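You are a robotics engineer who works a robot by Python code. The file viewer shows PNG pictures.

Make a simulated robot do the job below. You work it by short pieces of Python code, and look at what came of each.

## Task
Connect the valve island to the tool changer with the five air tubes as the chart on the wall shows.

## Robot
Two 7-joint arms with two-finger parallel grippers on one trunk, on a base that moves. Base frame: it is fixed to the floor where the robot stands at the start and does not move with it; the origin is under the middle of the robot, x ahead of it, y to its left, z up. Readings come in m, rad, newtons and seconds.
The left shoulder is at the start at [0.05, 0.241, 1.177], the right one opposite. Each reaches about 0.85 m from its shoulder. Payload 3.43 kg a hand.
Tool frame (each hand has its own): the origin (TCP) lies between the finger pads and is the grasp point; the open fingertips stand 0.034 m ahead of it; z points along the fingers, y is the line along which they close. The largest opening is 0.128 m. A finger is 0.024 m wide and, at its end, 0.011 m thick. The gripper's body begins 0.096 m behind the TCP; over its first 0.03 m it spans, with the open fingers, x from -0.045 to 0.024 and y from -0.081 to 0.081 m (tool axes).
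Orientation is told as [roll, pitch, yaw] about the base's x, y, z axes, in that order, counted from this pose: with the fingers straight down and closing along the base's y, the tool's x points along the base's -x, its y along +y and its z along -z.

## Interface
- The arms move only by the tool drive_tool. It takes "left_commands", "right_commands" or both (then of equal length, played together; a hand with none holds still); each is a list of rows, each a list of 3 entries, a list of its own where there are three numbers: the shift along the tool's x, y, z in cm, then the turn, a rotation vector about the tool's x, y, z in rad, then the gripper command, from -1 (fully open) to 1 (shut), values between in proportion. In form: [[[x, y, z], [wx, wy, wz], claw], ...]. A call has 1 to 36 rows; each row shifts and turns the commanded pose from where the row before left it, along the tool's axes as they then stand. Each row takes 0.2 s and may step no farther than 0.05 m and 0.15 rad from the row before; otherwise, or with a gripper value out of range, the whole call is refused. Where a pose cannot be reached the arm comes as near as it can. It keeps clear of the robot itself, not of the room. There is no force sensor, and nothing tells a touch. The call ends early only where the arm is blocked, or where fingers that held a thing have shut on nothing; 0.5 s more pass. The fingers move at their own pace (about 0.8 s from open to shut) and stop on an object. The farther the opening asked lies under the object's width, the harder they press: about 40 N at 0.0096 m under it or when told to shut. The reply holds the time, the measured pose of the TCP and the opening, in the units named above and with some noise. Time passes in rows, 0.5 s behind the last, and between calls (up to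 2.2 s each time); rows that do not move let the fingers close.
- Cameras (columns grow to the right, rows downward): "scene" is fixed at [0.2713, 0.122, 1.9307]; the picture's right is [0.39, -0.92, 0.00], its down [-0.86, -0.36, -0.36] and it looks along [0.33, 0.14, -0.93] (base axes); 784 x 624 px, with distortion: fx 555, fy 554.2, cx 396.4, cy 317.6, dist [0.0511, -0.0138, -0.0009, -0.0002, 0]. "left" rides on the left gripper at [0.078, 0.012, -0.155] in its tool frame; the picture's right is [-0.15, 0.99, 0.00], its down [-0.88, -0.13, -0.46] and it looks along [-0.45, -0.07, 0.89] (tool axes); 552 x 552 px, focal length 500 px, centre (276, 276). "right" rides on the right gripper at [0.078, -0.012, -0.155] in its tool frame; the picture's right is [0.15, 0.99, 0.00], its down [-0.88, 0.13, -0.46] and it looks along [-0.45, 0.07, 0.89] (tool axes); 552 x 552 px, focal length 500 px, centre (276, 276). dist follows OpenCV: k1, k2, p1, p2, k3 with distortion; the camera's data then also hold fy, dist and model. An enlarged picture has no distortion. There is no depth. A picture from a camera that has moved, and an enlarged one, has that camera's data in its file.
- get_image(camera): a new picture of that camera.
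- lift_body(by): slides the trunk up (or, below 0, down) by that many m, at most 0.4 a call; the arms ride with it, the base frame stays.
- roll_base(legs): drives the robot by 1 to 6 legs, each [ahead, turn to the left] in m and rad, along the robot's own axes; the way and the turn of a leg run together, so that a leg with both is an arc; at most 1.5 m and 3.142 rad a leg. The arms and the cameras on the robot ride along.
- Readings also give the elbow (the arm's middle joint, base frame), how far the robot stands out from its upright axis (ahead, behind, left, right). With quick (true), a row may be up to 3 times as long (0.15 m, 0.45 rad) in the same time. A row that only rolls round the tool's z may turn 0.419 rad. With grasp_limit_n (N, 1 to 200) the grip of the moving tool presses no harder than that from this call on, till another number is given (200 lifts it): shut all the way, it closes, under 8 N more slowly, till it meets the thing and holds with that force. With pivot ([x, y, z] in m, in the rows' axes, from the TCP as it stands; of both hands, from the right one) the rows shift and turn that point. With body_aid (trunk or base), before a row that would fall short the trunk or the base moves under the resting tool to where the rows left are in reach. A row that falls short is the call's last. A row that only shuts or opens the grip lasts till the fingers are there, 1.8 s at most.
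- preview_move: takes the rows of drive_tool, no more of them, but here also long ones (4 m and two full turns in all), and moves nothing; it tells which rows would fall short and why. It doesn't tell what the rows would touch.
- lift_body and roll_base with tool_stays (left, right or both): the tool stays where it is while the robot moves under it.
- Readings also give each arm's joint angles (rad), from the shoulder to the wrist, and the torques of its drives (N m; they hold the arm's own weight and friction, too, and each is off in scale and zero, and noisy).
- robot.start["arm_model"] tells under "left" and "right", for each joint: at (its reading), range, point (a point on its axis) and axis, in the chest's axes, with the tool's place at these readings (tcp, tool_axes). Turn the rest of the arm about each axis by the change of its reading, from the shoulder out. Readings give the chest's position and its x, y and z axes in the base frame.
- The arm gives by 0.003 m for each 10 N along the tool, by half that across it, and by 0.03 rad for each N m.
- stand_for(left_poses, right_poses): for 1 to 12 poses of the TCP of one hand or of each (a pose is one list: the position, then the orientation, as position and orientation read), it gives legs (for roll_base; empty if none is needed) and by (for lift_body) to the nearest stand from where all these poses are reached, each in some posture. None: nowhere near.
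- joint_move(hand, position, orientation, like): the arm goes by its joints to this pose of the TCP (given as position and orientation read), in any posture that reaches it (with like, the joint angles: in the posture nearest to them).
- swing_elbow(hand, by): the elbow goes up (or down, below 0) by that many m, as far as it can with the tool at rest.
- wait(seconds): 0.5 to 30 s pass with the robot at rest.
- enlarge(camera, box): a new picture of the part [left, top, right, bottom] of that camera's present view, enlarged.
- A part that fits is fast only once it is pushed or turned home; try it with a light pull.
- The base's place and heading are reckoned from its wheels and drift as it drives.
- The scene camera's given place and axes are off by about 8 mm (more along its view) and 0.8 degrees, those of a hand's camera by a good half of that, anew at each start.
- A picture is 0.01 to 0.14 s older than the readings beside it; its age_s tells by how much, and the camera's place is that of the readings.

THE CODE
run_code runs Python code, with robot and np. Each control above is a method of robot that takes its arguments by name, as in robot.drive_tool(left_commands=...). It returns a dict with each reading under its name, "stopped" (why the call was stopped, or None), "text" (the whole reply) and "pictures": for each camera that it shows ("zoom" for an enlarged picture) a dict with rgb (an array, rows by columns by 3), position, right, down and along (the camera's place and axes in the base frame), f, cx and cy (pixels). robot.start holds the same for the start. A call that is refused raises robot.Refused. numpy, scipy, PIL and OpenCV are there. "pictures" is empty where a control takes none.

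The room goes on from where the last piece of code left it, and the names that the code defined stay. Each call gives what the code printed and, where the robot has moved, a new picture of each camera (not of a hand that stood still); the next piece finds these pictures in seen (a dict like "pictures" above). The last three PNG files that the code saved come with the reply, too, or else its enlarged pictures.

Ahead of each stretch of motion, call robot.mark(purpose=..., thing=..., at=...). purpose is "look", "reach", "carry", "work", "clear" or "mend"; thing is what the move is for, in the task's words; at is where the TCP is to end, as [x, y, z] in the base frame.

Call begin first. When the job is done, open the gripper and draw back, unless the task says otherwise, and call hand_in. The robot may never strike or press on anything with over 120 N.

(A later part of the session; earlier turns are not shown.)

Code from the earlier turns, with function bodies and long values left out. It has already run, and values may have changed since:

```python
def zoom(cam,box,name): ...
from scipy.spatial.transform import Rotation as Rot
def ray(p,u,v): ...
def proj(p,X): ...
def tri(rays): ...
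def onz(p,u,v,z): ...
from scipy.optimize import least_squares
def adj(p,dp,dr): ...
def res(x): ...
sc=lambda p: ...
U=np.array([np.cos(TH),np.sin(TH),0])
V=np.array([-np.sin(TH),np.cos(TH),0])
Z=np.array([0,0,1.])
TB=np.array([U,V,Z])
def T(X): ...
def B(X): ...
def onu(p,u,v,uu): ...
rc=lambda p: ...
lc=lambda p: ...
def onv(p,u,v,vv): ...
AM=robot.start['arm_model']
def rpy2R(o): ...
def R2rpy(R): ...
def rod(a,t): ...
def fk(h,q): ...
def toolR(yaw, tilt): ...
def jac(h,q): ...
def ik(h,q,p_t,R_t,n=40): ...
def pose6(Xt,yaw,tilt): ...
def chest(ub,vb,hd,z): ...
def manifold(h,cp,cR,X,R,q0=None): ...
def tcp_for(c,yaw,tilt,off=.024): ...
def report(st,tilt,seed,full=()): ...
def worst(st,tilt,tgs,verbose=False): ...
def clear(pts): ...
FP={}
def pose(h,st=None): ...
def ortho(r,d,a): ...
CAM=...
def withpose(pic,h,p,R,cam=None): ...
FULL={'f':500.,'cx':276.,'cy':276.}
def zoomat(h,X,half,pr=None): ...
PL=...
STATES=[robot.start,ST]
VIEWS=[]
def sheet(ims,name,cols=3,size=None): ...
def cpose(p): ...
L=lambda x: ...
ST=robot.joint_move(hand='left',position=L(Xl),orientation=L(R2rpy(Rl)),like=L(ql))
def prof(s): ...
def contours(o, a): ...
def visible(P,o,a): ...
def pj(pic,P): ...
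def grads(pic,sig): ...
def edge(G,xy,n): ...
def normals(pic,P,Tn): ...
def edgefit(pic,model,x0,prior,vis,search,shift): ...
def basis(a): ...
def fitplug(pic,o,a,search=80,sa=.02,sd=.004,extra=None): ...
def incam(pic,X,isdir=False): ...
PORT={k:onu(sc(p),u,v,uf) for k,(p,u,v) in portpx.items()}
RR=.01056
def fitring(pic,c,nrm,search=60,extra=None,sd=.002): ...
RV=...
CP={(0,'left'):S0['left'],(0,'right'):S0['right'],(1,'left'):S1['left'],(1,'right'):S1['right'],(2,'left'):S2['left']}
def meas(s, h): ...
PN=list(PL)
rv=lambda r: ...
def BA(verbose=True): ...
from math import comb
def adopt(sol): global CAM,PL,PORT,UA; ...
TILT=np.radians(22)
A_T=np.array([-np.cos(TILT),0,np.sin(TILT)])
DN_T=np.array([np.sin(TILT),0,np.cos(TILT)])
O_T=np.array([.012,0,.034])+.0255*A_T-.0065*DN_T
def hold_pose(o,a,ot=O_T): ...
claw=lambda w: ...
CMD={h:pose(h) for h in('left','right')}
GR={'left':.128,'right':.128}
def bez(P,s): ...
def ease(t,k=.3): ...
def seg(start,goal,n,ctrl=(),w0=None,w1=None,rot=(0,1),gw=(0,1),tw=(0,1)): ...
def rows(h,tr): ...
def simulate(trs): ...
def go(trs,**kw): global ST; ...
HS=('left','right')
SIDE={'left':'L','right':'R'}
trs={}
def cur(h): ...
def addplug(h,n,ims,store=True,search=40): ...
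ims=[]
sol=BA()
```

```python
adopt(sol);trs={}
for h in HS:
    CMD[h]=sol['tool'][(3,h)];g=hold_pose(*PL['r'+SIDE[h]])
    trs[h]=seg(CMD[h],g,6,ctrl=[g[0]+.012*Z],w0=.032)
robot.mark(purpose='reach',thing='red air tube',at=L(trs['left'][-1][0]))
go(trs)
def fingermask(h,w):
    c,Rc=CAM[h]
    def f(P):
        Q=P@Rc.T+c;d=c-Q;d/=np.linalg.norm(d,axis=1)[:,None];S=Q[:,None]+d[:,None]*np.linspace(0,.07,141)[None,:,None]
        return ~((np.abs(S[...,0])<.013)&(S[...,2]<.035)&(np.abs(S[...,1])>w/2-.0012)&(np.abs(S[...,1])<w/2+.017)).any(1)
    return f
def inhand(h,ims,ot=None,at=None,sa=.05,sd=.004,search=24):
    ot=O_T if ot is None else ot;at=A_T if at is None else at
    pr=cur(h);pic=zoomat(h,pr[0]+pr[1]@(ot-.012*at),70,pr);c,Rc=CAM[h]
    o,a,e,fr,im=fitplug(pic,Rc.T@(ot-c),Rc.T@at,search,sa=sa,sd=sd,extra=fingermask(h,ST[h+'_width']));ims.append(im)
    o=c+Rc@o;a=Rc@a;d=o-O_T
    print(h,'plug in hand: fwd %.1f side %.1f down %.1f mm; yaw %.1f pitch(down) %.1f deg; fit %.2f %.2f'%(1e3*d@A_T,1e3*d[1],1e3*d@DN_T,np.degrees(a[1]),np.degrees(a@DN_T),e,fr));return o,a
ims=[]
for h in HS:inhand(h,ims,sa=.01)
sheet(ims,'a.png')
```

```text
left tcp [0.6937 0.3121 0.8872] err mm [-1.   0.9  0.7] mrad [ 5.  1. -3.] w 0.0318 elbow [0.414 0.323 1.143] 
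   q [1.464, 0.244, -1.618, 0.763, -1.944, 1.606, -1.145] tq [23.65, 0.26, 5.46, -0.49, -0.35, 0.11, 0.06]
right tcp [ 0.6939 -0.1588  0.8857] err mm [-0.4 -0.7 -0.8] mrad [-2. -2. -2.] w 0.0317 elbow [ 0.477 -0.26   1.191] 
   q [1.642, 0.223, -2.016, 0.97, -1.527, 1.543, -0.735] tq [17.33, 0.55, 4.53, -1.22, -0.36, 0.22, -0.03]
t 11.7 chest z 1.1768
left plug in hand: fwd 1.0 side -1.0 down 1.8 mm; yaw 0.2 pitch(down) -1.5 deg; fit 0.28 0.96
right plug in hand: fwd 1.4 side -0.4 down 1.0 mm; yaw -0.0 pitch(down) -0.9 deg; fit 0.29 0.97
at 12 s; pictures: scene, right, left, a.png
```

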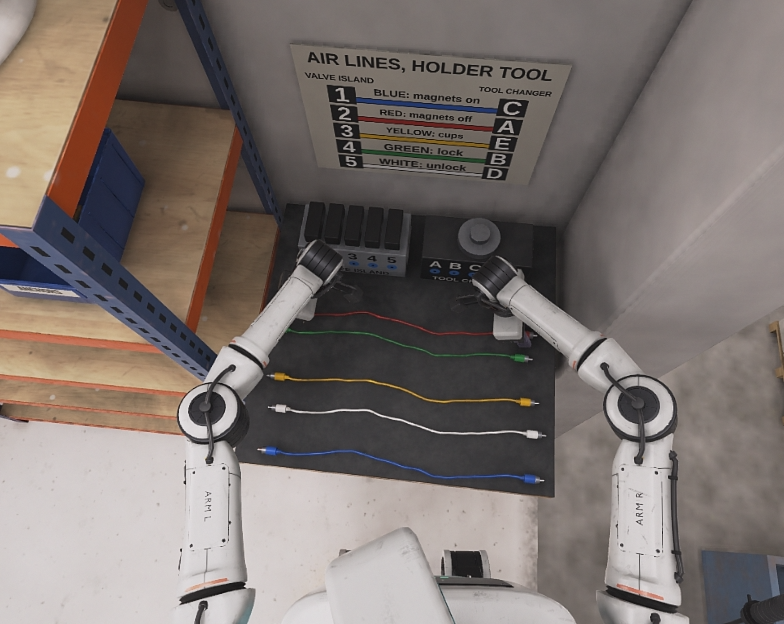

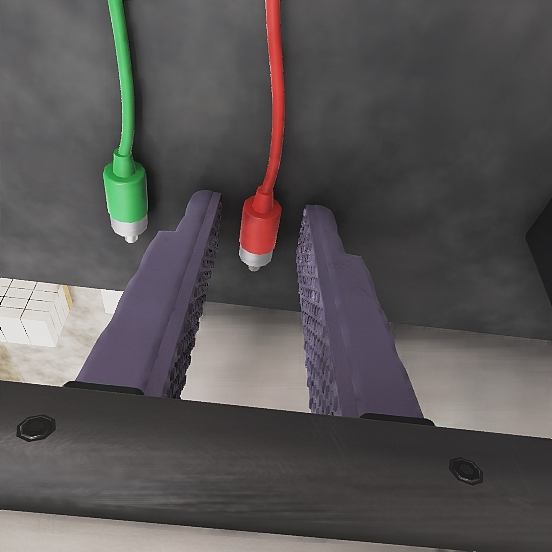

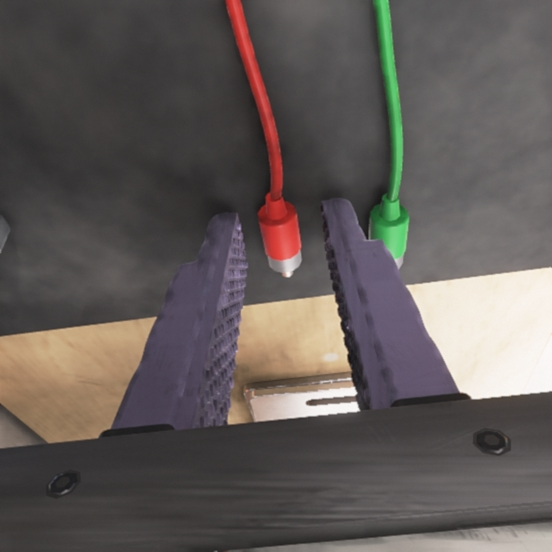

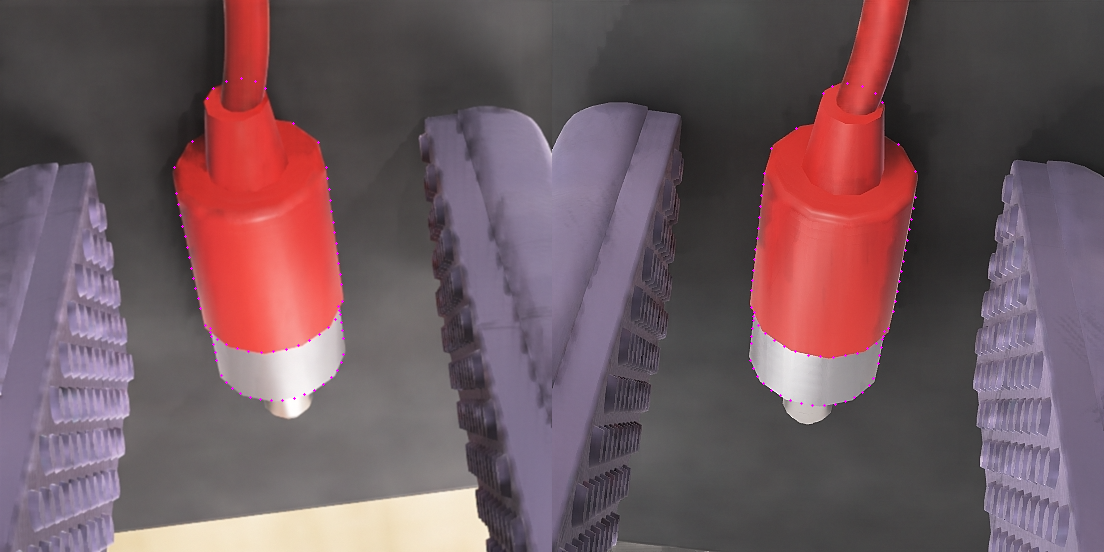

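```python
pre={h:ims[i] for i,h in enumerate(HS)}
_i=[]
for h in HS:addplug(h,'r'+SIDE[h],_i)
addplug('right','gR',_i)
robot.mark(purpose='reach',thing='red air tube',at=L(CMD['left'][0]))
go({h:[(*CMD[h],0.)] for h in HS})
ims=[]
for h in HS:inhand(h,ims,sa=.01)
sheet(ims,'a.png')
```

```text
left rL d mm [-0.1  0.8  2.4] 0.31 0.96
right rR d mm [-0.2 -0.4  2.4] 0.28 0.96
right gR d mm [-0.2 -0.5  0.6] 0.45 0.89
left tcp [0.6941 0.3123 0.8871] err mm [-0.6  1.1  0.6] mrad [ 0.  5. -3.] w 0.0136 elbow [0.414 0.323 1.145] 
   q [1.464, 0.241, -1.614, 0.75, -1.939, 1.606, -1.155] tq [23.94, 0.97, 5.3, -0.16, -0.35, 0.18, 0.04]
right tcp [ 0.6938 -0.1589  0.8856] err mm [-0.4 -0.8 -0.9] mrad [-2. -2. -2.] w 0.0135 elbow [ 0.477 -0.26   1.191] 
   q [1.642, 0.223, -2.016, 0.97, -1.527, 1.543, -0.735] tq [17.49, -0.18, 4.55, -1.42, -0.37, 0.26, -0.03]
t 12.4 chest z 1.1768
left plug in hand: fwd 0.5 side -0.0 down 0.5 mm; yaw 0.4 pitch(down) -1.4 deg; fit 0.47 0.93
right plug in hand: fwd 0.7 side -0.0 down 0.3 mm; yaw 0.1 pitch(down) -0.7 deg; fit 0.35 0.90
at 12 s; pictures: scene, right, left, a.png
```

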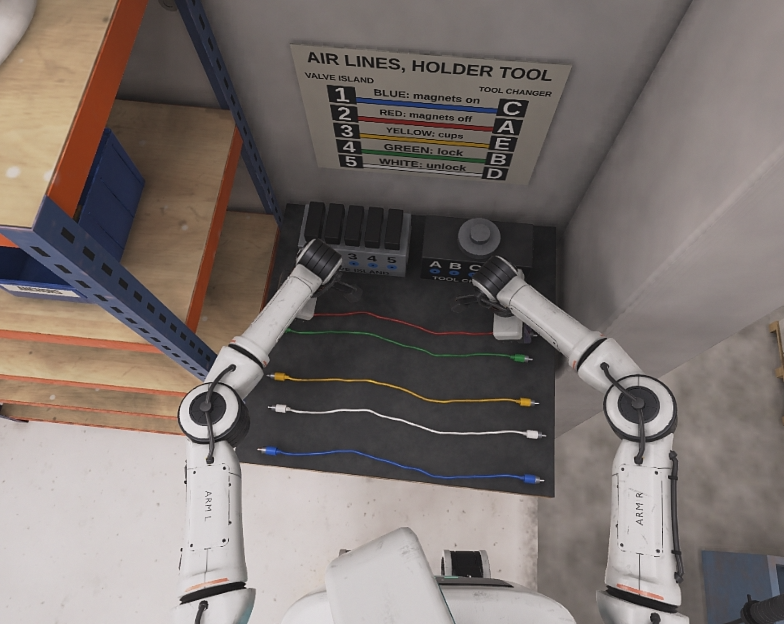

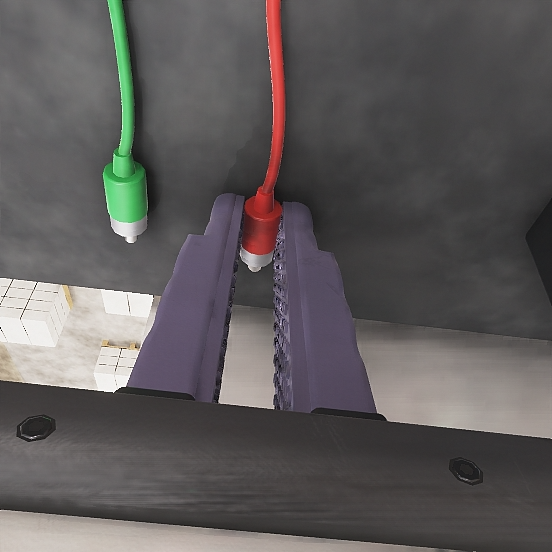

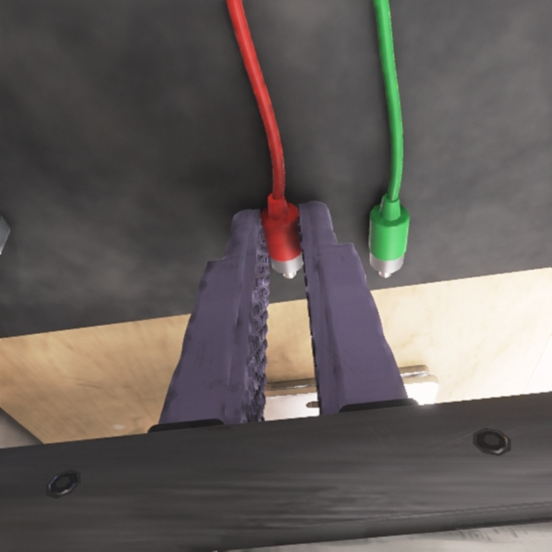

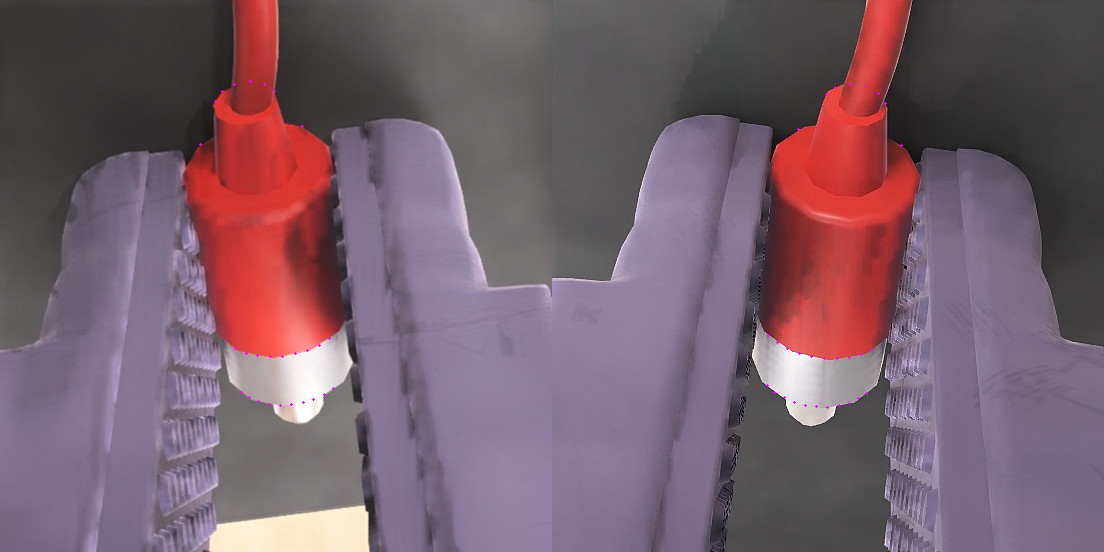

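```python
OT={'left':O_T+.0005*DN_T+.0003*A_T,'right':O_T+.0002*A_T}
def carry(ports,n=16,lift=.04,over=.015,back=.024,rot=(0.03,.9)):
    trs={}
    for h,k in ports.items():
        b=back[h] if isinstance(back,dict) else back
        g=hold_pose(PORT[k]-b*UA,UA,OT[h]);p0=CMD[h][0];d=(g[0]-p0)@V*V
        trs[h]=seg(CMD[h],g,n,ctrl=[p0+lift*Z+.12*d,g[0]+over*Z-.025*UA-.15*d],w0=0.,rot=rot)
    if len(trs)==2:print('tail distance',np.round([np.linalg.norm(a[0]+a[1]@(O_T-.035*A_T)-b[0]-b[1]@(O_T-.035*A_T)) for a,b in zip(trs['left'],trs['right'])],3))
    return trs
TG={'left':'2','right':'A'}
trs=carry(TG,lift=.05);simulate(trs)
```

```text
tail distance [0.453 0.449 0.443 0.431 0.411 0.387 0.36  0.332 0.305 0.278 0.254 0.234 0.222 0.215 0.211 0.21 ]
left arm clr 0.071 hand clr 0.059 margin 0.40 err 0.0000 q [ 1.51  0.42 -1.57  1.08 -1.82  1.2  -2.54] step 1.1 cm 0.160 rad
right arm clr 0.105 hand clr 0.085 margin 0.45 err 0.0001 q [ 1.66  0.04 -1.9   0.94 -1.64  1.16 -2.09] step 2.2 cm 0.162 rad
hand gap 0.048
every row is in reach
at 12 s; pictures: scene
```

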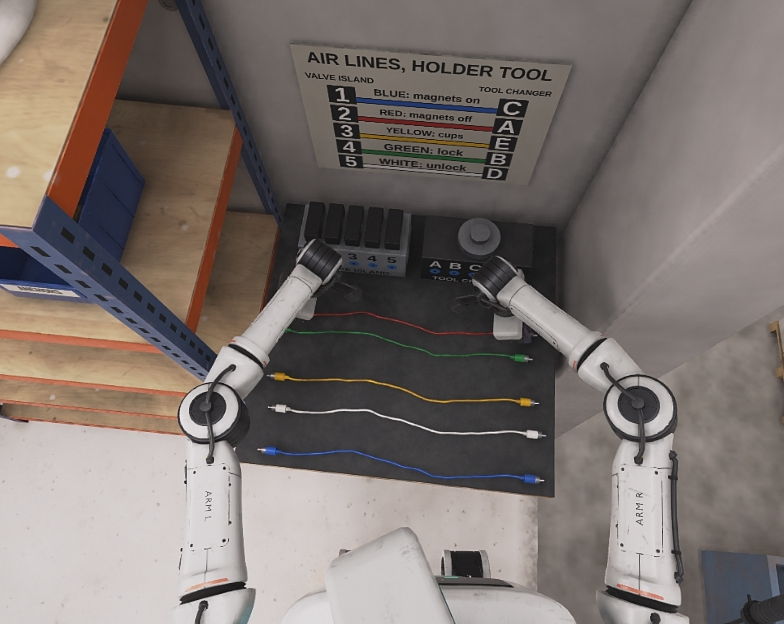

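```python
trs=carry(TG,n=18,lift=.05)
robot.mark(purpose='carry',thing='red air tube',at=L(trs['left'][-1][0]))
go(trs)
ims=[]
for h in HS:inhand(h,ims,sa=.01)
sheet(ims,'a.png')
```

```text
tail distance [0.453 0.45  0.445 0.437 0.423 0.404 0.381 0.357 0.332 0.308 0.284 0.262 0.242 0.228 0.219 0.214 0.211 0.21 ]
left tcp [0.7473 0.2383 0.9229] err mm [-0.5  1.3 -1.6] mrad [2. 4. 4.] w 0.0136 elbow [0.395 0.374 1.159] 
   q [1.51, 0.421, -1.574, 1.075, -1.82, 1.203, -2.538] tq [23.27, 0.76, 7.5, 0.23, -0.28, -0.3, 0.11]
right tcp [0.7491 0.0275 0.9239] err mm [ 0.2  0.3 -0.1] mrad [ 3.  3. -6.] w 0.0135 elbow [ 0.471 -0.201  1.199] 
   q [1.663, 0.04, -1.902, 0.932, -1.634, 1.161, -2.08] tq [17.27, 0.15, 5.07, -1.33, -0.43, -0.23, -0.01]
t 16.3 chest z 1.1772
left plug in hand: fwd 0.3 side 0.0 down 0.4 mm; yaw 0.4 pitch(down) -1.3 deg; fit 0.38 0.81
right plug in hand: fwd 0.8 side -0.1 down 0.4 mm; yaw -0.3 pitch(down) -0.8 deg; fit 0.24 0.89
at 16 s; pictures: scene, right, left, a.png
```

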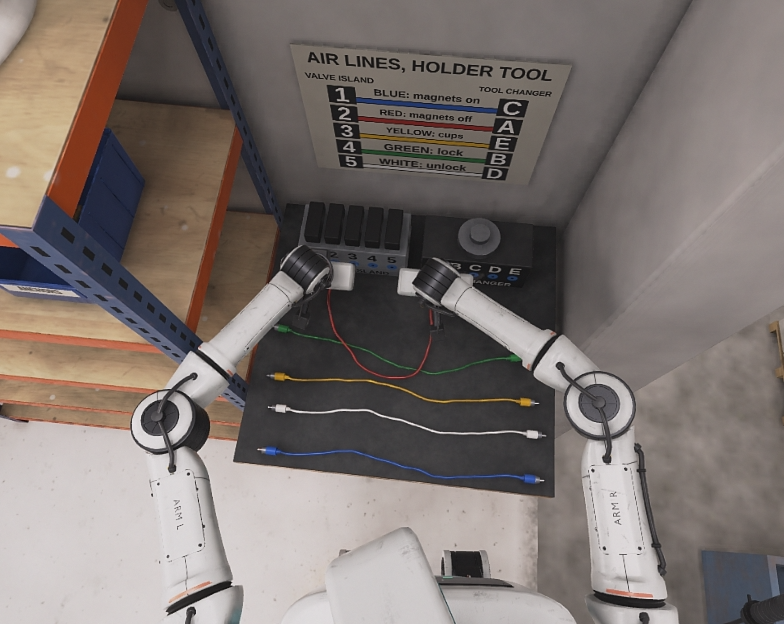

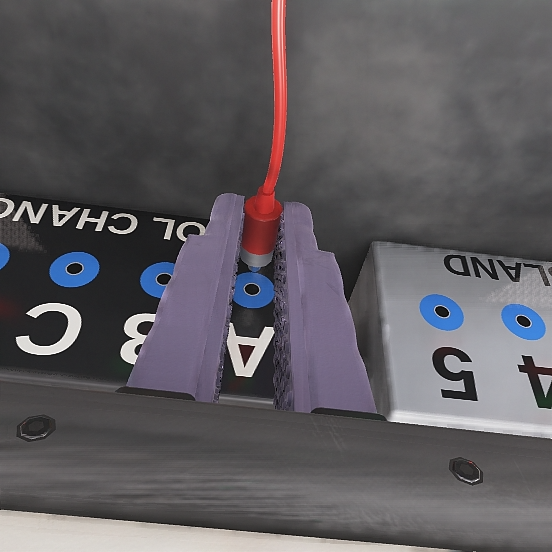

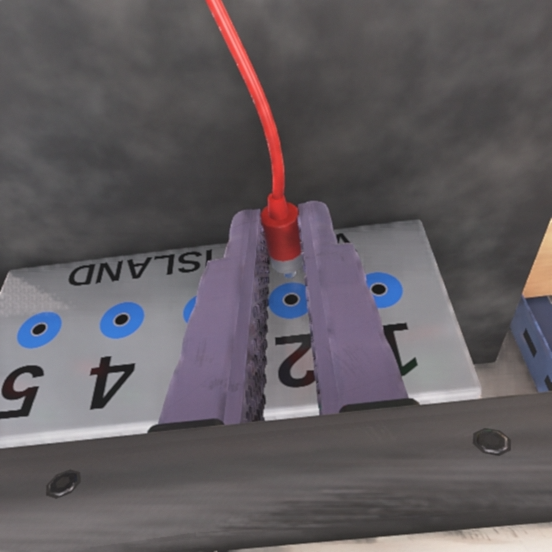

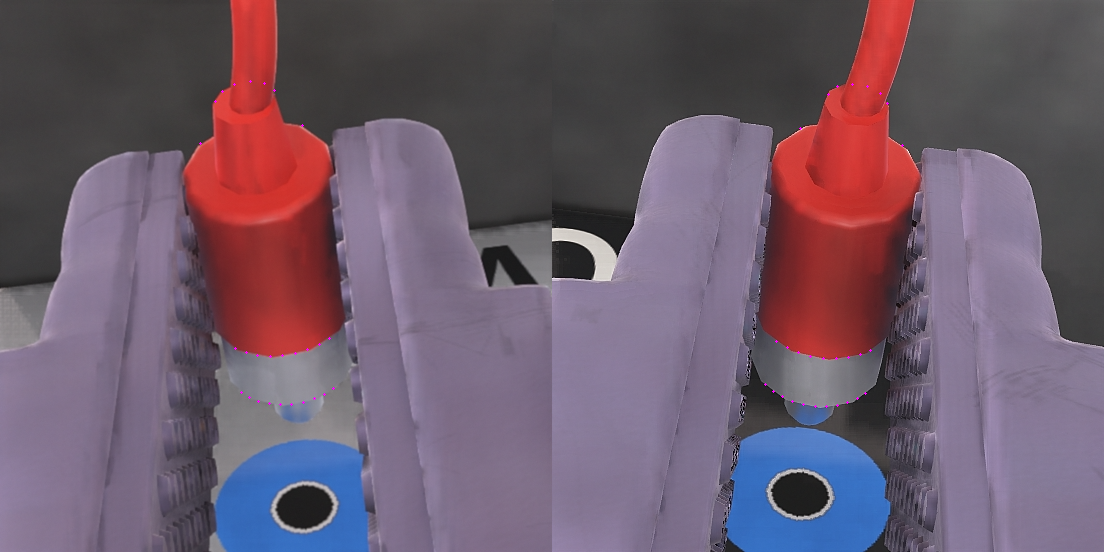

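```python
USED=set()
def rings(h,ims,store=True):
    pr=cur(h);out=[];t=np.arange(24)/24*2*np.pi;vv=np.cross(Z,UA);fm=fingermask(h,ST[h+'_width'])
    for k in PORT:
        if k in USED:continue
        F=withpose(FULL,h,*pr);u,v=proj(F,PORT[k])[0]
        if not(15<u<537 and 15<v<385):continue
        P=np.array([incam(F,PORT[k]+RR*(np.cos(a)*vv+np.sin(a)*Z)) for a in t])
        if fm(P).mean()<.45:continue
        pic=zoomat(h,PORT[k],46,pr);q=withpose(pic,h,*pr);c0=incam(q,PORT[k])
        o,e,fr,im=fitring(pic,c0,incam(q,UA,True),50,fm);ims.append(im)
        print('  ',h,k,np.round(1e3*(o-c0),1),round(e,2),round(fr,2))
        if fr>.7 and e<.4:out.append(dict(h=h,s=len(STATES)-1,n=k,pic=pic,o=o))
    if store:RV.extend(out)
    return out
ims=[]
RG={h:rings(h,ims) for h in HS};sheet(ims,'a.png',5,320)
sol=BA();s_=len(STATES)-1
for h in HS:
    p,R=sol['tool'][(s_,h)];print(h,'tool-cmd',T(p-CMD[h][0]),'port - plug',T(sol['PORT'][TG[h]]-p-R@OT[h]),'axis',T(R@A_T),T(sol['u']))
    p,R=sol['tool'][(4,h)];d=R.T@(sol['PL']['r'+SIDE[h]][0]-p)-O_T;print('   at grasp: fwd',d@A_T,'down',d@DN_T,'pitch',(R.T@sol['PL']['r'+SIDE[h]][1])@DN_T)
```

```text
left 1 [0.3 0.3 0.7] 0.23 0.76
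   left 2 [0.2 0.3 1.2] 0.05 1.0
   left 3 [0.3 0.3 0.5] 0.14 0.48
   left 4 [0.4 0.3 1.2] 0.13 1.0
   left 5 [0.3 0.3 1.1] 0.23 1.0
   right 4 [0.7 0.3 1.3] 0.24 1.0
   right 5 [0.6 0.3 1.2] 0.02 1.0
   right A [0.8 0.3 0.5] 0.05 1.0
   right B [0.7 0.3 0.8] 0.24 0.75
   right C [0.8 0.4 0.6] 0.24 1.0
cost 36.43281332399229 350 max 2.3804823638398567 271
scene [-0.0009  0.0019  0.0096  0.0068  0.0066  0.0015] +- [0.0028 0.0023 0.0012 0.002  0.0025 0.0009]
left [-0.0024 -0.0044  0.0015 -0.      0.004  -0.0109] +- [0.0003 0.0003 0.0006 0.0013 0.0013 0.001 ]
right [-0.0032  0.0071  0.0006 -0.0029 -0.0036  0.006 ] +- [0.0003 0.0003 0.0005 0.0013 0.0013 0.001 ]
se2 [-0.      0.0012  0.0005] +- [0.0006 0.0007 0.0012]
plug z, rL [0.8571 0.5701 0.5221 1.8552] +- [0.0005 0.0003 0.0003 0.0048]
ports [0.2916 0.6877 0.493  0.8944 0.04   0.2498 0.0001] +- [0.0014 0.0004 0.0004 0.0006 0.     0.0003 0.0003]
finger [0.0117 0.0007 0.034 ] +- [0.0001 0.0002 0.0006]
scale [ 0.0031 -0.0003] +- [0.0015 0.0023]
left tool-cmd [-0.0006  0.001  -0.0009] port - plug [ 0.025  -0.0007  0.001 ] axis [ 1.      0.0088 -0.0047] [1.     0.0036 0.    ]
   at grasp: fwd -0.0005798653253021526 down 0.0005311761817206368 pitch 0.005077294983897227
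right tool-cmd [0.0004 0.0004 0.0002] port - plug [ 0.0239  0.0002 -0.0001] axis [ 1.     -0.0033 -0.0029] [1.     0.0036 0.    ]
   at grasp: fwd -0.0004863500959661593 down -0.0006878283112875503 pitch 0.0014163855556312134
at 16 s; pictures: a.png
```

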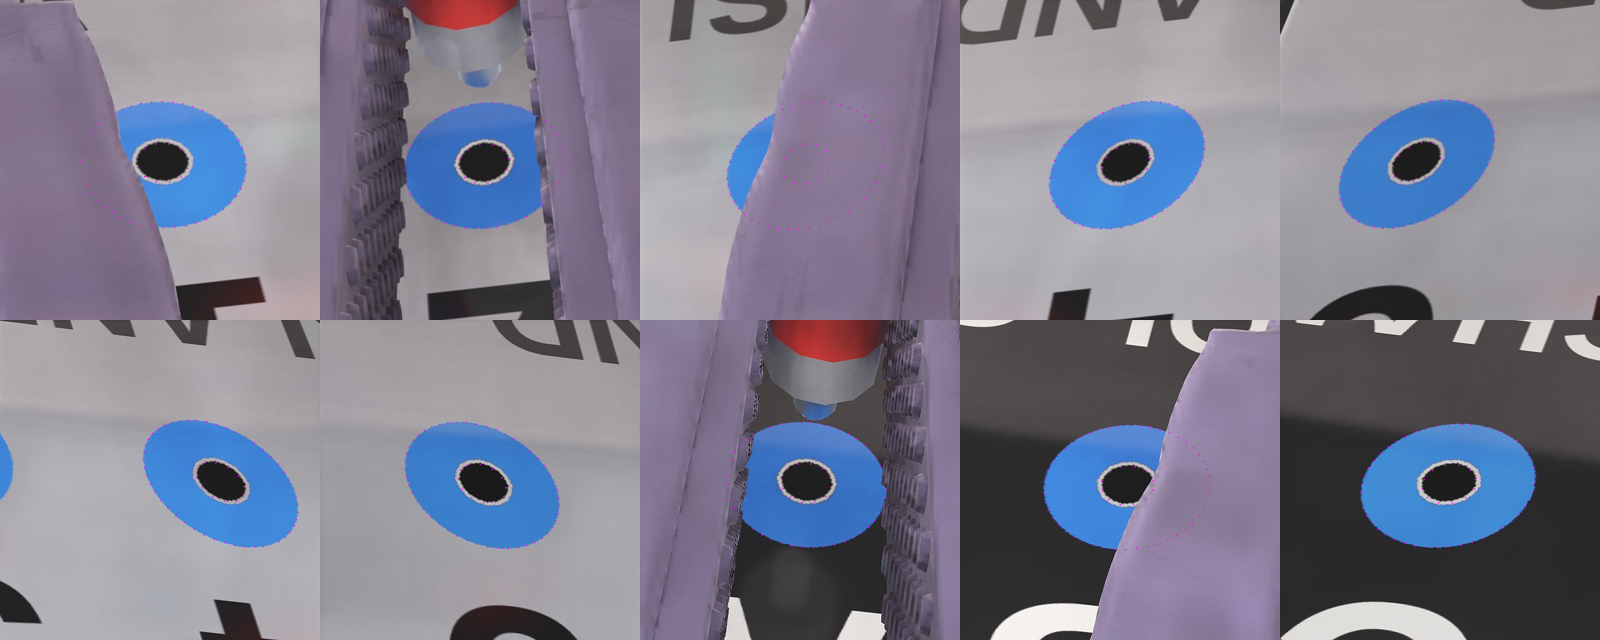

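```python
adopt(sol);ims=[]
for h,d in(('left',.0003),('right',-.0007)):
    o,a=inhand(h,ims,ot=O_T-.0005*A_T+d*DN_T,sa=.005,sd=.0004);OT[h]=o;CMD[h]=sol['tool'][(s_,h)]
def locate(h,obs):
    p0,Ra=cur(h);c,Rc=CAM[h]
    def f(x):
        p=p0+x[:3];R=rv(x[3:])@Ra;r=list(x[:3]/.0006)+list(x[3:]/.0013)
        for v in obs:
            X=(R@Rc).T@(v.get('X',PORT.get(v['n']))-p-R@c);Y=v['o'];r+=list((X[:2]/X[2]-Y[:2]/Y[2])/.0003);r.append((Y[2]/X[2]-1)/.003)
        return r
    x=least_squares(f,np.zeros(6),x_scale=.001).x;return p0+x[:3],rv(x[3:])@Ra
def offs(h,pr,ot=None):
    d=PORT[TG[h]]-pr[0]-pr[1]@(OT[h] if ot is None else ot);a=pr[1]@A_T;vv=np.cross(Z,UA)
    print(h,'port from collar: ahead %.1f left %.1f up %.1f mm; axis yaw %.1f up %.1f deg'%(1e3*d@UA,1e3*d@vv,1e3*d[2],np.degrees(a@vv),np.degrees(a[2])))
trs={h:seg(CMD[h],hold_pose(PORT[TG[h]]-.012*UA,UA,OT[h]),3,w0=0.) for h in HS}
robot.mark(purpose='carry',thing='red air tube',at=L(trs['left'][-1][0]))
go(trs)
ims=[];LOC={}
for h in HS:
    inhand(h,ims,ot=OT[h],sa=.005,sd=.0004);LOC[h]=locate(h,rings(h,[]));offs(h,LOC[h])
sheet(ims,'a.png')
```

```text
left plug in hand: fwd -0.3 side 0.0 down -0.1 mm; yaw 0.4 pitch(down) -0.6 deg; fit 0.38 0.81
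right plug in hand: fwd -0.3 side -0.1 down -0.6 mm; yaw -0.2 pitch(down) -0.1 deg; fit 0.49 0.89
left tcp [0.7604 0.2384 0.9247] err mm [-0.3  1.2  0.8] mrad [ 2. -2. -4.] w 0.0136 elbow [0.399 0.365 1.156] 
   q [1.508, 0.379, -1.567, 0.988, -1.808, 1.189, -2.595] tq [23.15, -0.13, 7.53, -0.26, -0.17, -0.34, 0.04]
right tcp [0.7603 0.0263 0.9229] err mm [-1.4 -1.4 -0.5] mrad [2. 4. 1.] w 0.0135 elbow [ 0.473 -0.193  1.193] 
   q [1.642, 0.009, -1.892, 0.841, -1.62, 1.155, -2.152] tq [18.45, 0.7, 4.49, -1.17, -0.45, -0.37, 0.0]
t 17.4 chest z 1.1772
left plug in hand: fwd -0.3 side 0.1 down -0.1 mm; yaw 0.4 pitch(down) -1.0 deg; fit 0.47 0.93
   left 1 [ 0.1  0.3 -1.2] 0.22 0.95
   left 3 [ 0.1  0.3 -0.4] 0.23 0.85
   left 4 [ 0.3  0.2 -0.4] 0.12 1.0
   left 5 [ 0.2  0.2 -0.3] 0.24 1.0
left port from collar: ahead 12.3 left -0.3 up -0.5 mm; axis yaw -0.2 up 0.1 deg
right plug in hand: fwd -0.3 side -0.1 down -0.5 mm; yaw -0.2 pitch(down) -0.2 deg; fit 0.27 0.89
   right 4 [-0.1  0.1  0.1] 0.22 1.0
   right 5 [-0.2  0.1  0. ] 0.21 1.0
   right A [-0.2  0.1 -0.2] 0.24 0.55
   right B [-0.3  0.1 -0. ] 0.23 0.87
   right C [-0.1  0.2 -0.6] 0.24 1.0
right port from collar: ahead 12.7 left -0.4 up 0.7 mm; axis yaw 0.1 up -0.2 deg
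at 17 s; pictures: scene, right, left, a.png
```

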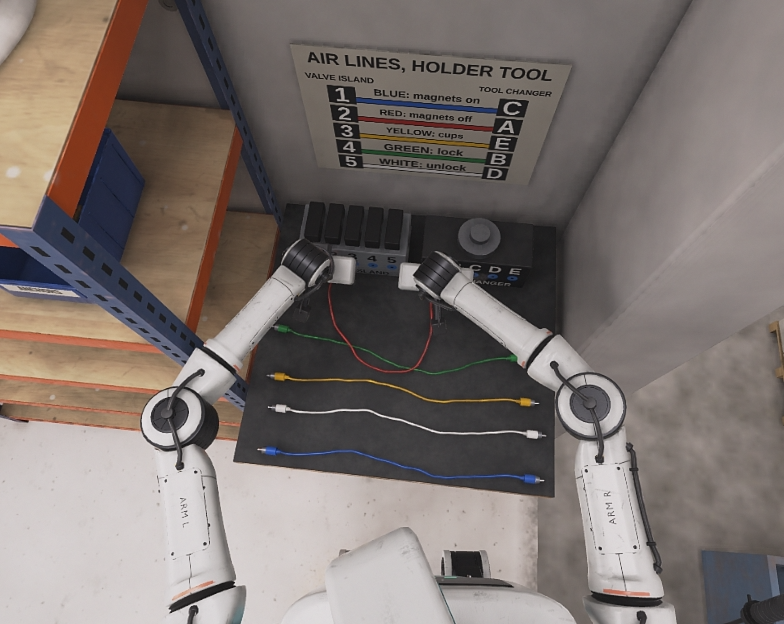

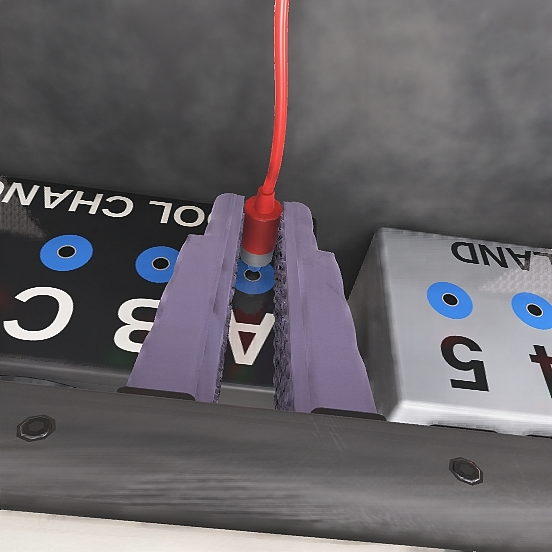

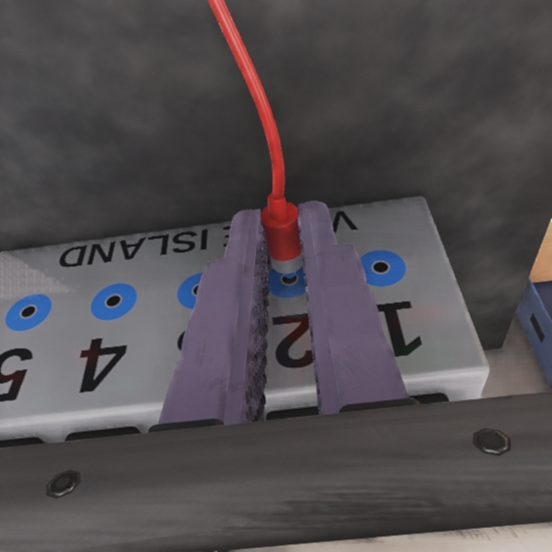

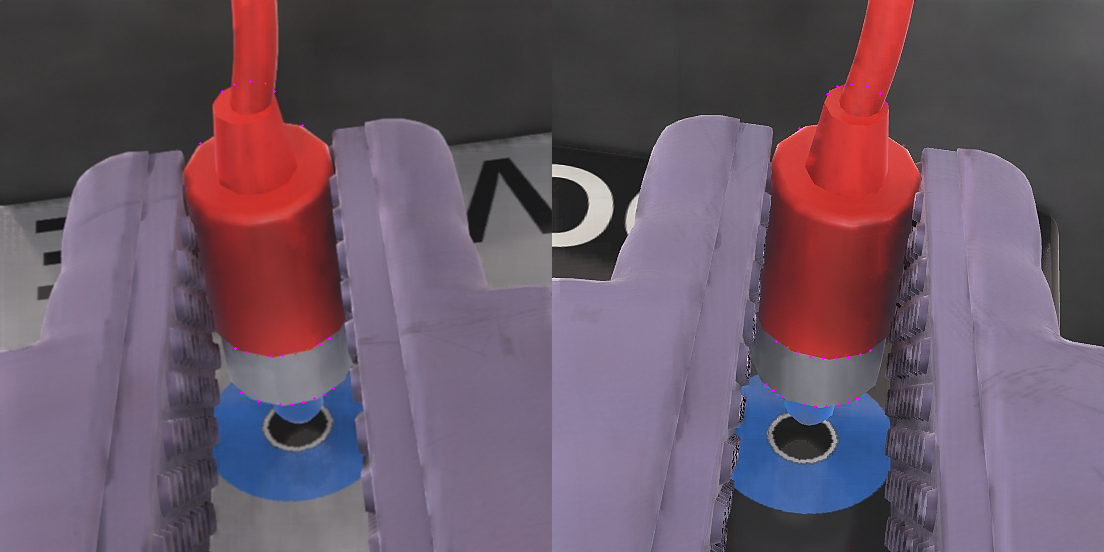

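```python
def axial(h,ds,w=0.):return [(*hold_pose(PORT[TG[h]]+d*UA,UA,OT[h]),w) for d in ds]
def force(h,ref):
    q=np.array(ST[h+'_joint angles']);p,R,J,_=jac(h,q);r=R@OT[h];Jp=J[:3]+np.cross(J[3:].T,r).T
    dt=np.array(ST[h+'_joint torques'])-np.array(ref[h+'_joint torques']);w=1/np.array([1.,1,.5,.5,.12,.12,.12])
    F=np.linalg.lstsq(Jp.T*w[:,None],dt*w,rcond=None)[0];return np.round(T(np.array(ST['chest axes']).T@F),1)
def check(hs,ref=None):
    ims=[]
    for h in hs:
        o,a=inhand(h,ims,ot=OT[h],sa=.005,sd=.0004);LOC[h]=locate(h,rings(h,[],False));offs(h,LOC[h])
        if ref:print('   force N',force(h,ref))
    sheet(ims,'a.png')
REF=ST
for h in HS:CMD[h]=LOC[h]
trs={h:axial(h,[-.0105,-.009,-.007,-.0045,-.002,.0005,.002,.003]) for h in HS}
robot.mark(purpose='work',thing='red air tube',at=L(trs['left'][-1][0]))
go(trs);check(HS,REF)
```

```text
left tcp [0.772  0.2365 0.925 ] err mm [-3.8 -0.8  1.1] mrad [-1. 15. -3.] w 0.0136 elbow [0.407 0.345 1.157] 
   q [1.504, 0.311, -1.555, 0.848, -1.777, 1.194, -2.674] tq [26.96, -0.52, 7.82, -0.82, -0.89, -2.17, 0.06]
right tcp [0.7733 0.0282 0.9232] err mm [-3.4  0.5 -0.2] mrad [-10.   7.   2.] w 0.0135 elbow [ 0.47  -0.175  1.186] 
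   q [1.618, -0.047, -1.88, 0.7, -1.6, 1.168, -2.241] tq [20.61, 2.2, 3.45, -3.15, -1.96, -2.11, -0.04]
t 19.3 chest z 1.1774
left plug in hand: fwd -0.3 side 0.0 down -0.1 mm; yaw 0.3 pitch(down) -0.8 deg; fit 0.39 0.93
   left 1 [-1.1  1.2 -0.6] 0.22 1.0
   left 3 [-0.9  1.2  0.3] 0.23 1.0
   left 4 [-0.7  1.2  0.4] 0.22 1.0
   left 5 [-0.9  1.2  0.5] 0.23 1.0
left port from collar: ahead 1.4 left 0.1 up -0.2 mm; axis yaw -0.1 up -0.9 deg
   force N [ 7.7 -0.4  0.5]
right plug in hand: fwd -0.3 side -0.1 down -0.5 mm; yaw -0.2 pitch(down) -0.2 deg; fit 0.50 0.89
   right 5 [0.1 0.8 0.9] 0.23 1.0
   right B [0.2 0.7 0.6] 0.24 1.0
   right C [0.3 0.7 0.2] 0.23 1.0
right port from collar: ahead 1.1 left -0.1 up 0.1 mm; axis yaw 0.1 up -0.4 deg
   force N [10.4  1.3 -2.2]
at 19 s; pictures: scene, right, left, a.png
```

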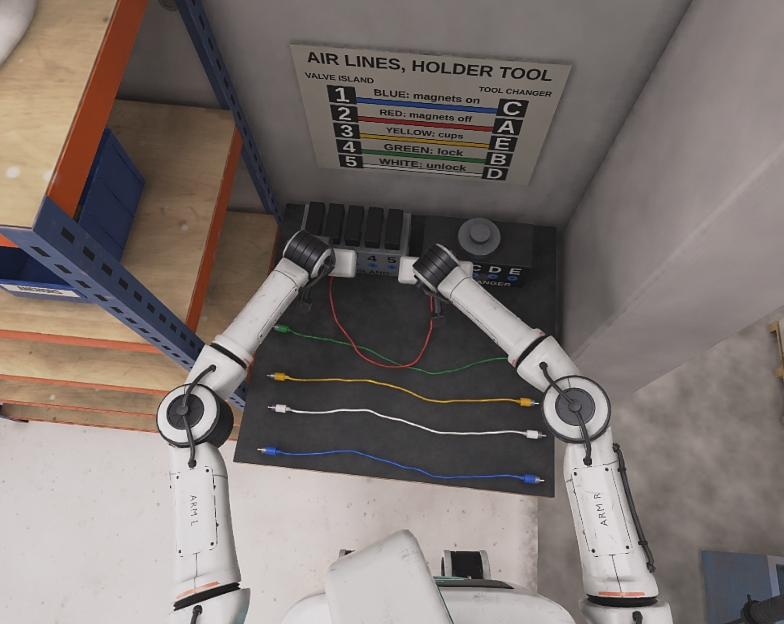

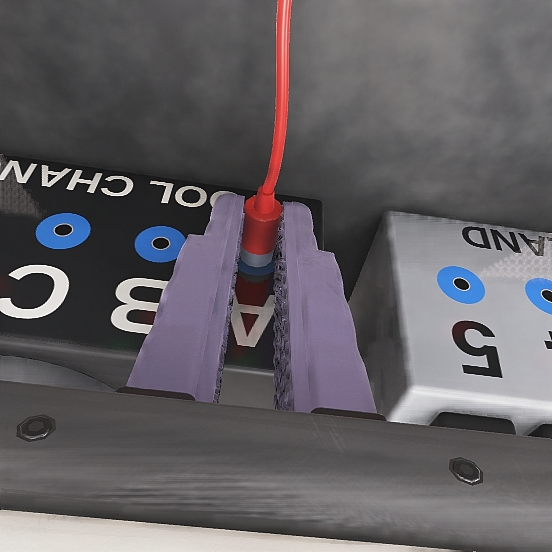

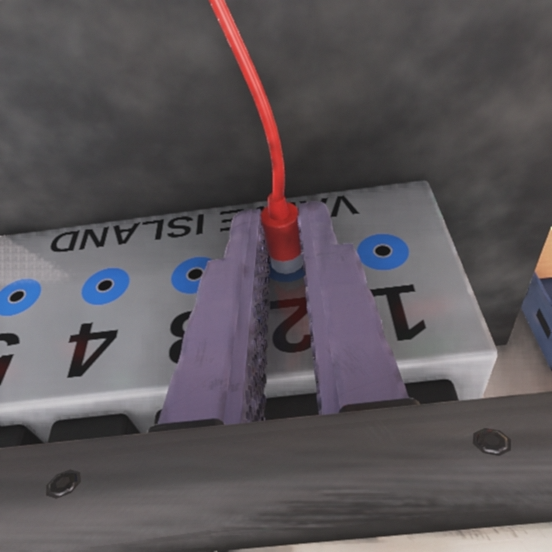

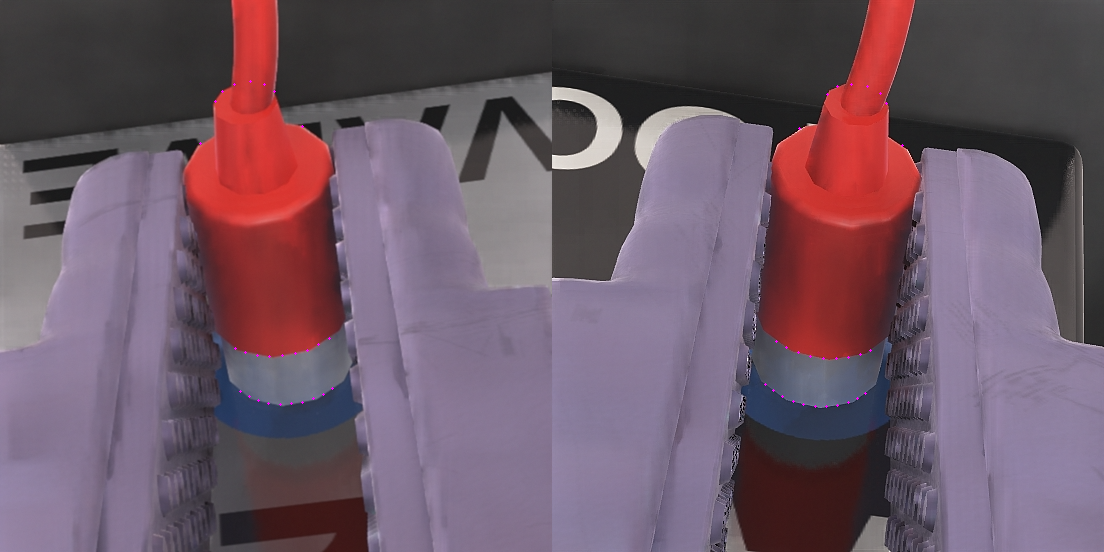

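```python
trs={h:axial(h,[.0045,.0065,.008]) for h in HS}
go(trs);check(HS,REF)
```

```text
left tcp [0.773  0.237  0.9246] err mm [-7.7 -0.3  0.7] mrad [-2. 23. -2.] w 0.0135 elbow [0.412 0.34  1.158] 
   q [1.504, 0.29, -1.55, 0.806, -1.768, 1.199, -2.698] tq [29.13, -0.76, 8.43, -1.58, -1.38, -3.33, 0.03]
right tcp [0.7731 0.0277 0.924 ] err mm [-8.5 -0.1  0.6] mrad [-10.  11.   2.] w 0.0135 elbow [ 0.472 -0.168  1.181] 
   q [1.609, -0.063, -1.874, 0.66, -1.592, 1.173, -2.269] tq [23.0, 2.69, 3.93, -4.83, -2.63, -2.94, -0.12]
t 20.1 chest z 1.1777
left plug in hand: fwd -0.5 side 0.0 down -0.2 mm; yaw 0.3 pitch(down) -0.5 deg; fit 0.25 0.93
   left 1 [-1.1  0.3 -1.1] 0.22 1.0
   left 3 [-0.9  0.2  0.1] 0.12 1.0
   left 4 [-0.7  0.2  0.3] 0.01 1.0
   left 5 [-0.7  0.2  0.2] 0.02 1.0
left port from collar: ahead 0.1 left 0.1 up -0.2 mm; axis yaw -0.2 up -1.3 deg
   force N [12.4 -0.2  1.5]
right plug in hand: fwd -0.3 side -0.1 down -0.5 mm; yaw -0.1 pitch(down) -0.0 deg; fit 0.33 0.89
   right 5 [ 0.1  0.4 -0.6] 0.23 1.0
   right B [ 0.1  0.3 -0.7] 0.03 1.0
   right C [ 0.3  0.4 -1.1] 0.24 1.0
right port from collar: ahead -0.1 left -0.1 up 0.0 mm; axis yaw 0.1 up -0.7 deg
   force N [13.8  1.7  0.4]
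at 20 s; pictures: scene, a.png
```

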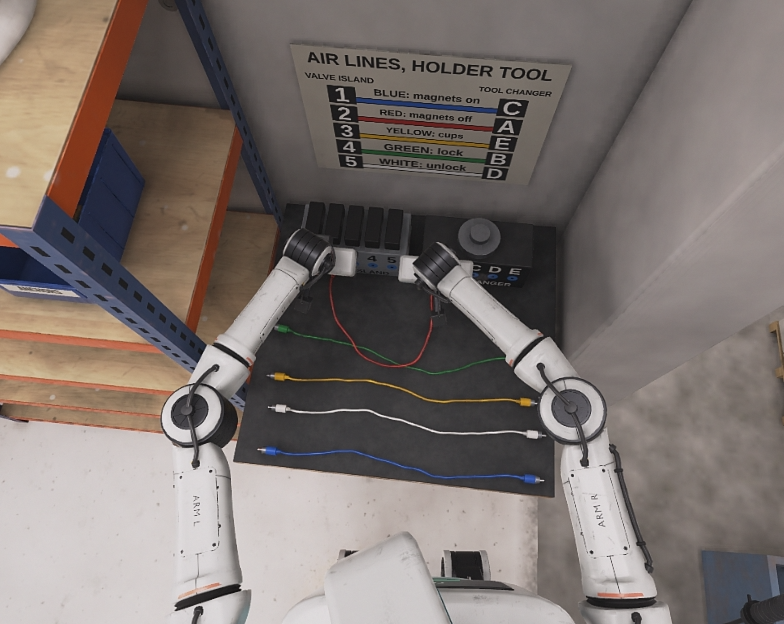

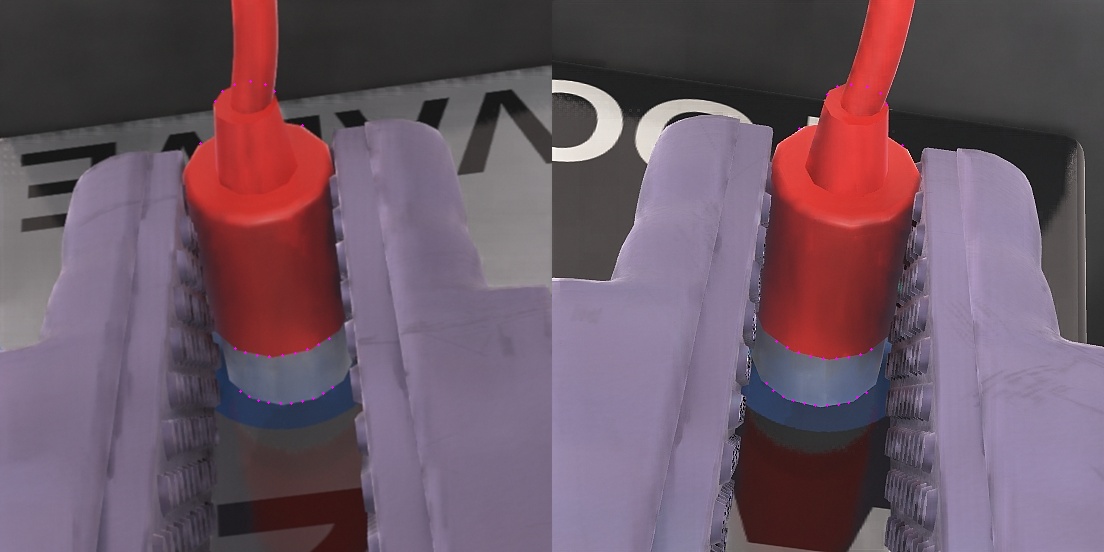

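```python
trs={h:axial(h,[.010,.012]) for h in HS}
go(trs);check(HS,REF)
```

```text
left tcp [0.7732 0.2369 0.9249] err mm [-11.5  -0.4   1. ] mrad [-1. 33. -3.] w 0.0135 elbow [0.411 0.334 1.159] 
   q [1.503, 0.271, -1.548, 0.768, -1.761, 1.208, -2.719] tq [31.05, -1.45, 8.89, -1.74, -1.85, -4.95, 0.06]
right tcp [0.7733 0.0277 0.9242] err mm [-12.3  -0.    0.8] mrad [-11.  21.   4.] w 0.0135 elbow [ 0.47  -0.166  1.182] 
   q [1.6, -0.08, -1.869, 0.616, -1.581, 1.182, -2.299] tq [25.32, 3.31, 3.9, -5.93, -3.36, -4.29, -0.13]
t 20.8 chest z 1.1776
left plug in hand: fwd -0.5 side 0.0 down -0.0 mm; yaw 0.2 pitch(down) -0.2 deg; fit 0.49 0.89
   left 1 [-1.3  0.  -1.6] 0.21 1.0
   left 3 [-1.  -0.  -0.5] 0.2 1.0
   left 4 [-0.8 -0.  -0.5] 0.02 1.0
   left 5 [-0.8 -0.  -0.5] 0.22 1.0
left port from collar: ahead 0.1 left 0.1 up -0.2 mm; axis yaw -0.1 up -1.8 deg
   force N [19.1 -0.7  1.3]
right plug in hand: fwd -0.3 side -0.1 down -0.4 mm; yaw -0.2 pitch(down) 0.0 deg; fit 0.25 0.89
   right 5 [ 0.2  0.2 -0.1] 0.05 1.0
   right B [ 0.2  0.3 -0. ] 0.22 1.0
   right C [ 0.4  0.4 -0.4] 0.22 1.0
right port from collar: ahead -0.1 left -0.1 up 0.0 mm; axis yaw 0.2 up -1.2 deg
   force N [19.3  3.1  1.2]
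at 21 s; pictures: scene, a.png
```

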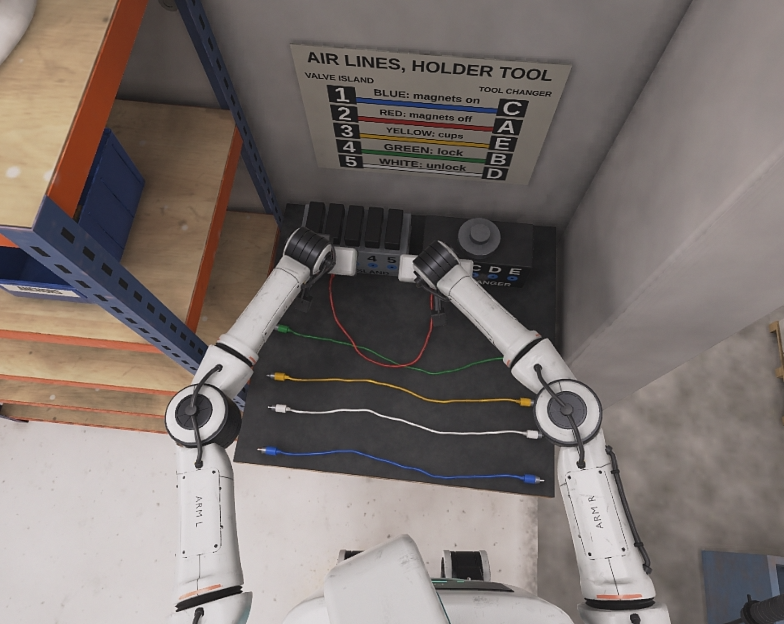

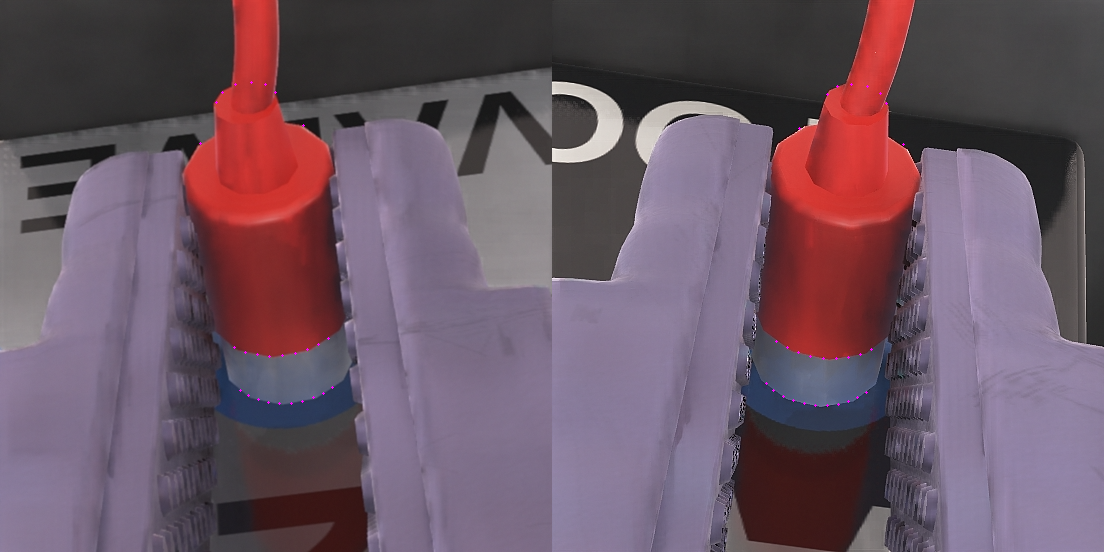

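```python
trs={h:axial(h,[.008,.003,-.001,-.003]) for h in HS}
robot.mark(purpose='work',thing='red air tube',at=L(trs['left'][-1][0]))
go(trs);check(HS,REF)
```

```text
left tcp [0.7722 0.237  0.9247] err mm [ 2.5 -0.2  0.8] mrad [-4. -1. -5.] w 0.0135 elbow [0.409 0.352 1.154] 
   q [1.504, 0.337, -1.559, 0.899, -1.792, 1.18, -2.644] tq [21.86, 0.59, 5.98, 0.63, 0.15, 0.3, 0.09]
right tcp [0.7723 0.0264 0.9232] err mm [ 1.7 -1.3 -0.2] mrad [-3. -9.  4.] w 0.0135 elbow [ 0.473 -0.184  1.19 ] 
   q [1.628, -0.019, -1.887, 0.764, -1.62, 1.148, -2.199] tq [18.6, 1.4, 3.97, -1.04, -0.23, 0.77, 0.0]
t 21.9 chest z 1.1767
left plug in hand: fwd -0.4 side 0.0 down -0.2 mm; yaw 0.2 pitch(down) -1.0 deg; fit 0.37 0.93
   left 1 [-1.5  0.6 -1.2] 0.2 1.0
   left 3 [-1.5  0.6 -0. ] 0.13 1.0
   left 4 [-1.2  0.5 -0.4] 0.02 1.0
   left 5 [-1.4  0.5 -0.3] 0.02 1.0
left port from collar: ahead 0.1 left 0.0 up -0.1 mm; axis yaw -0.3 up 0.1 deg
   force N [-2.  -0.  -2.3]
right plug in hand: fwd -0.3 side -0.1 down -0.6 mm; yaw -0.2 pitch(down) -0.3 deg; fit 0.37 0.93
   right 5 [-0.5  0.5 -0.3] 0.21 1.0
   right B [-0.5  0.5 -0.3] 0.23 1.0
   right C [-0.3  0.6 -0.9] 0.24 1.0
right port from collar: ahead -0.1 left -0.0 up 0.1 mm; axis yaw 0.3 up 0.5 deg
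   force N [-4.2 -3.   1.8]
at 22 s; pictures: scene, a.png
```

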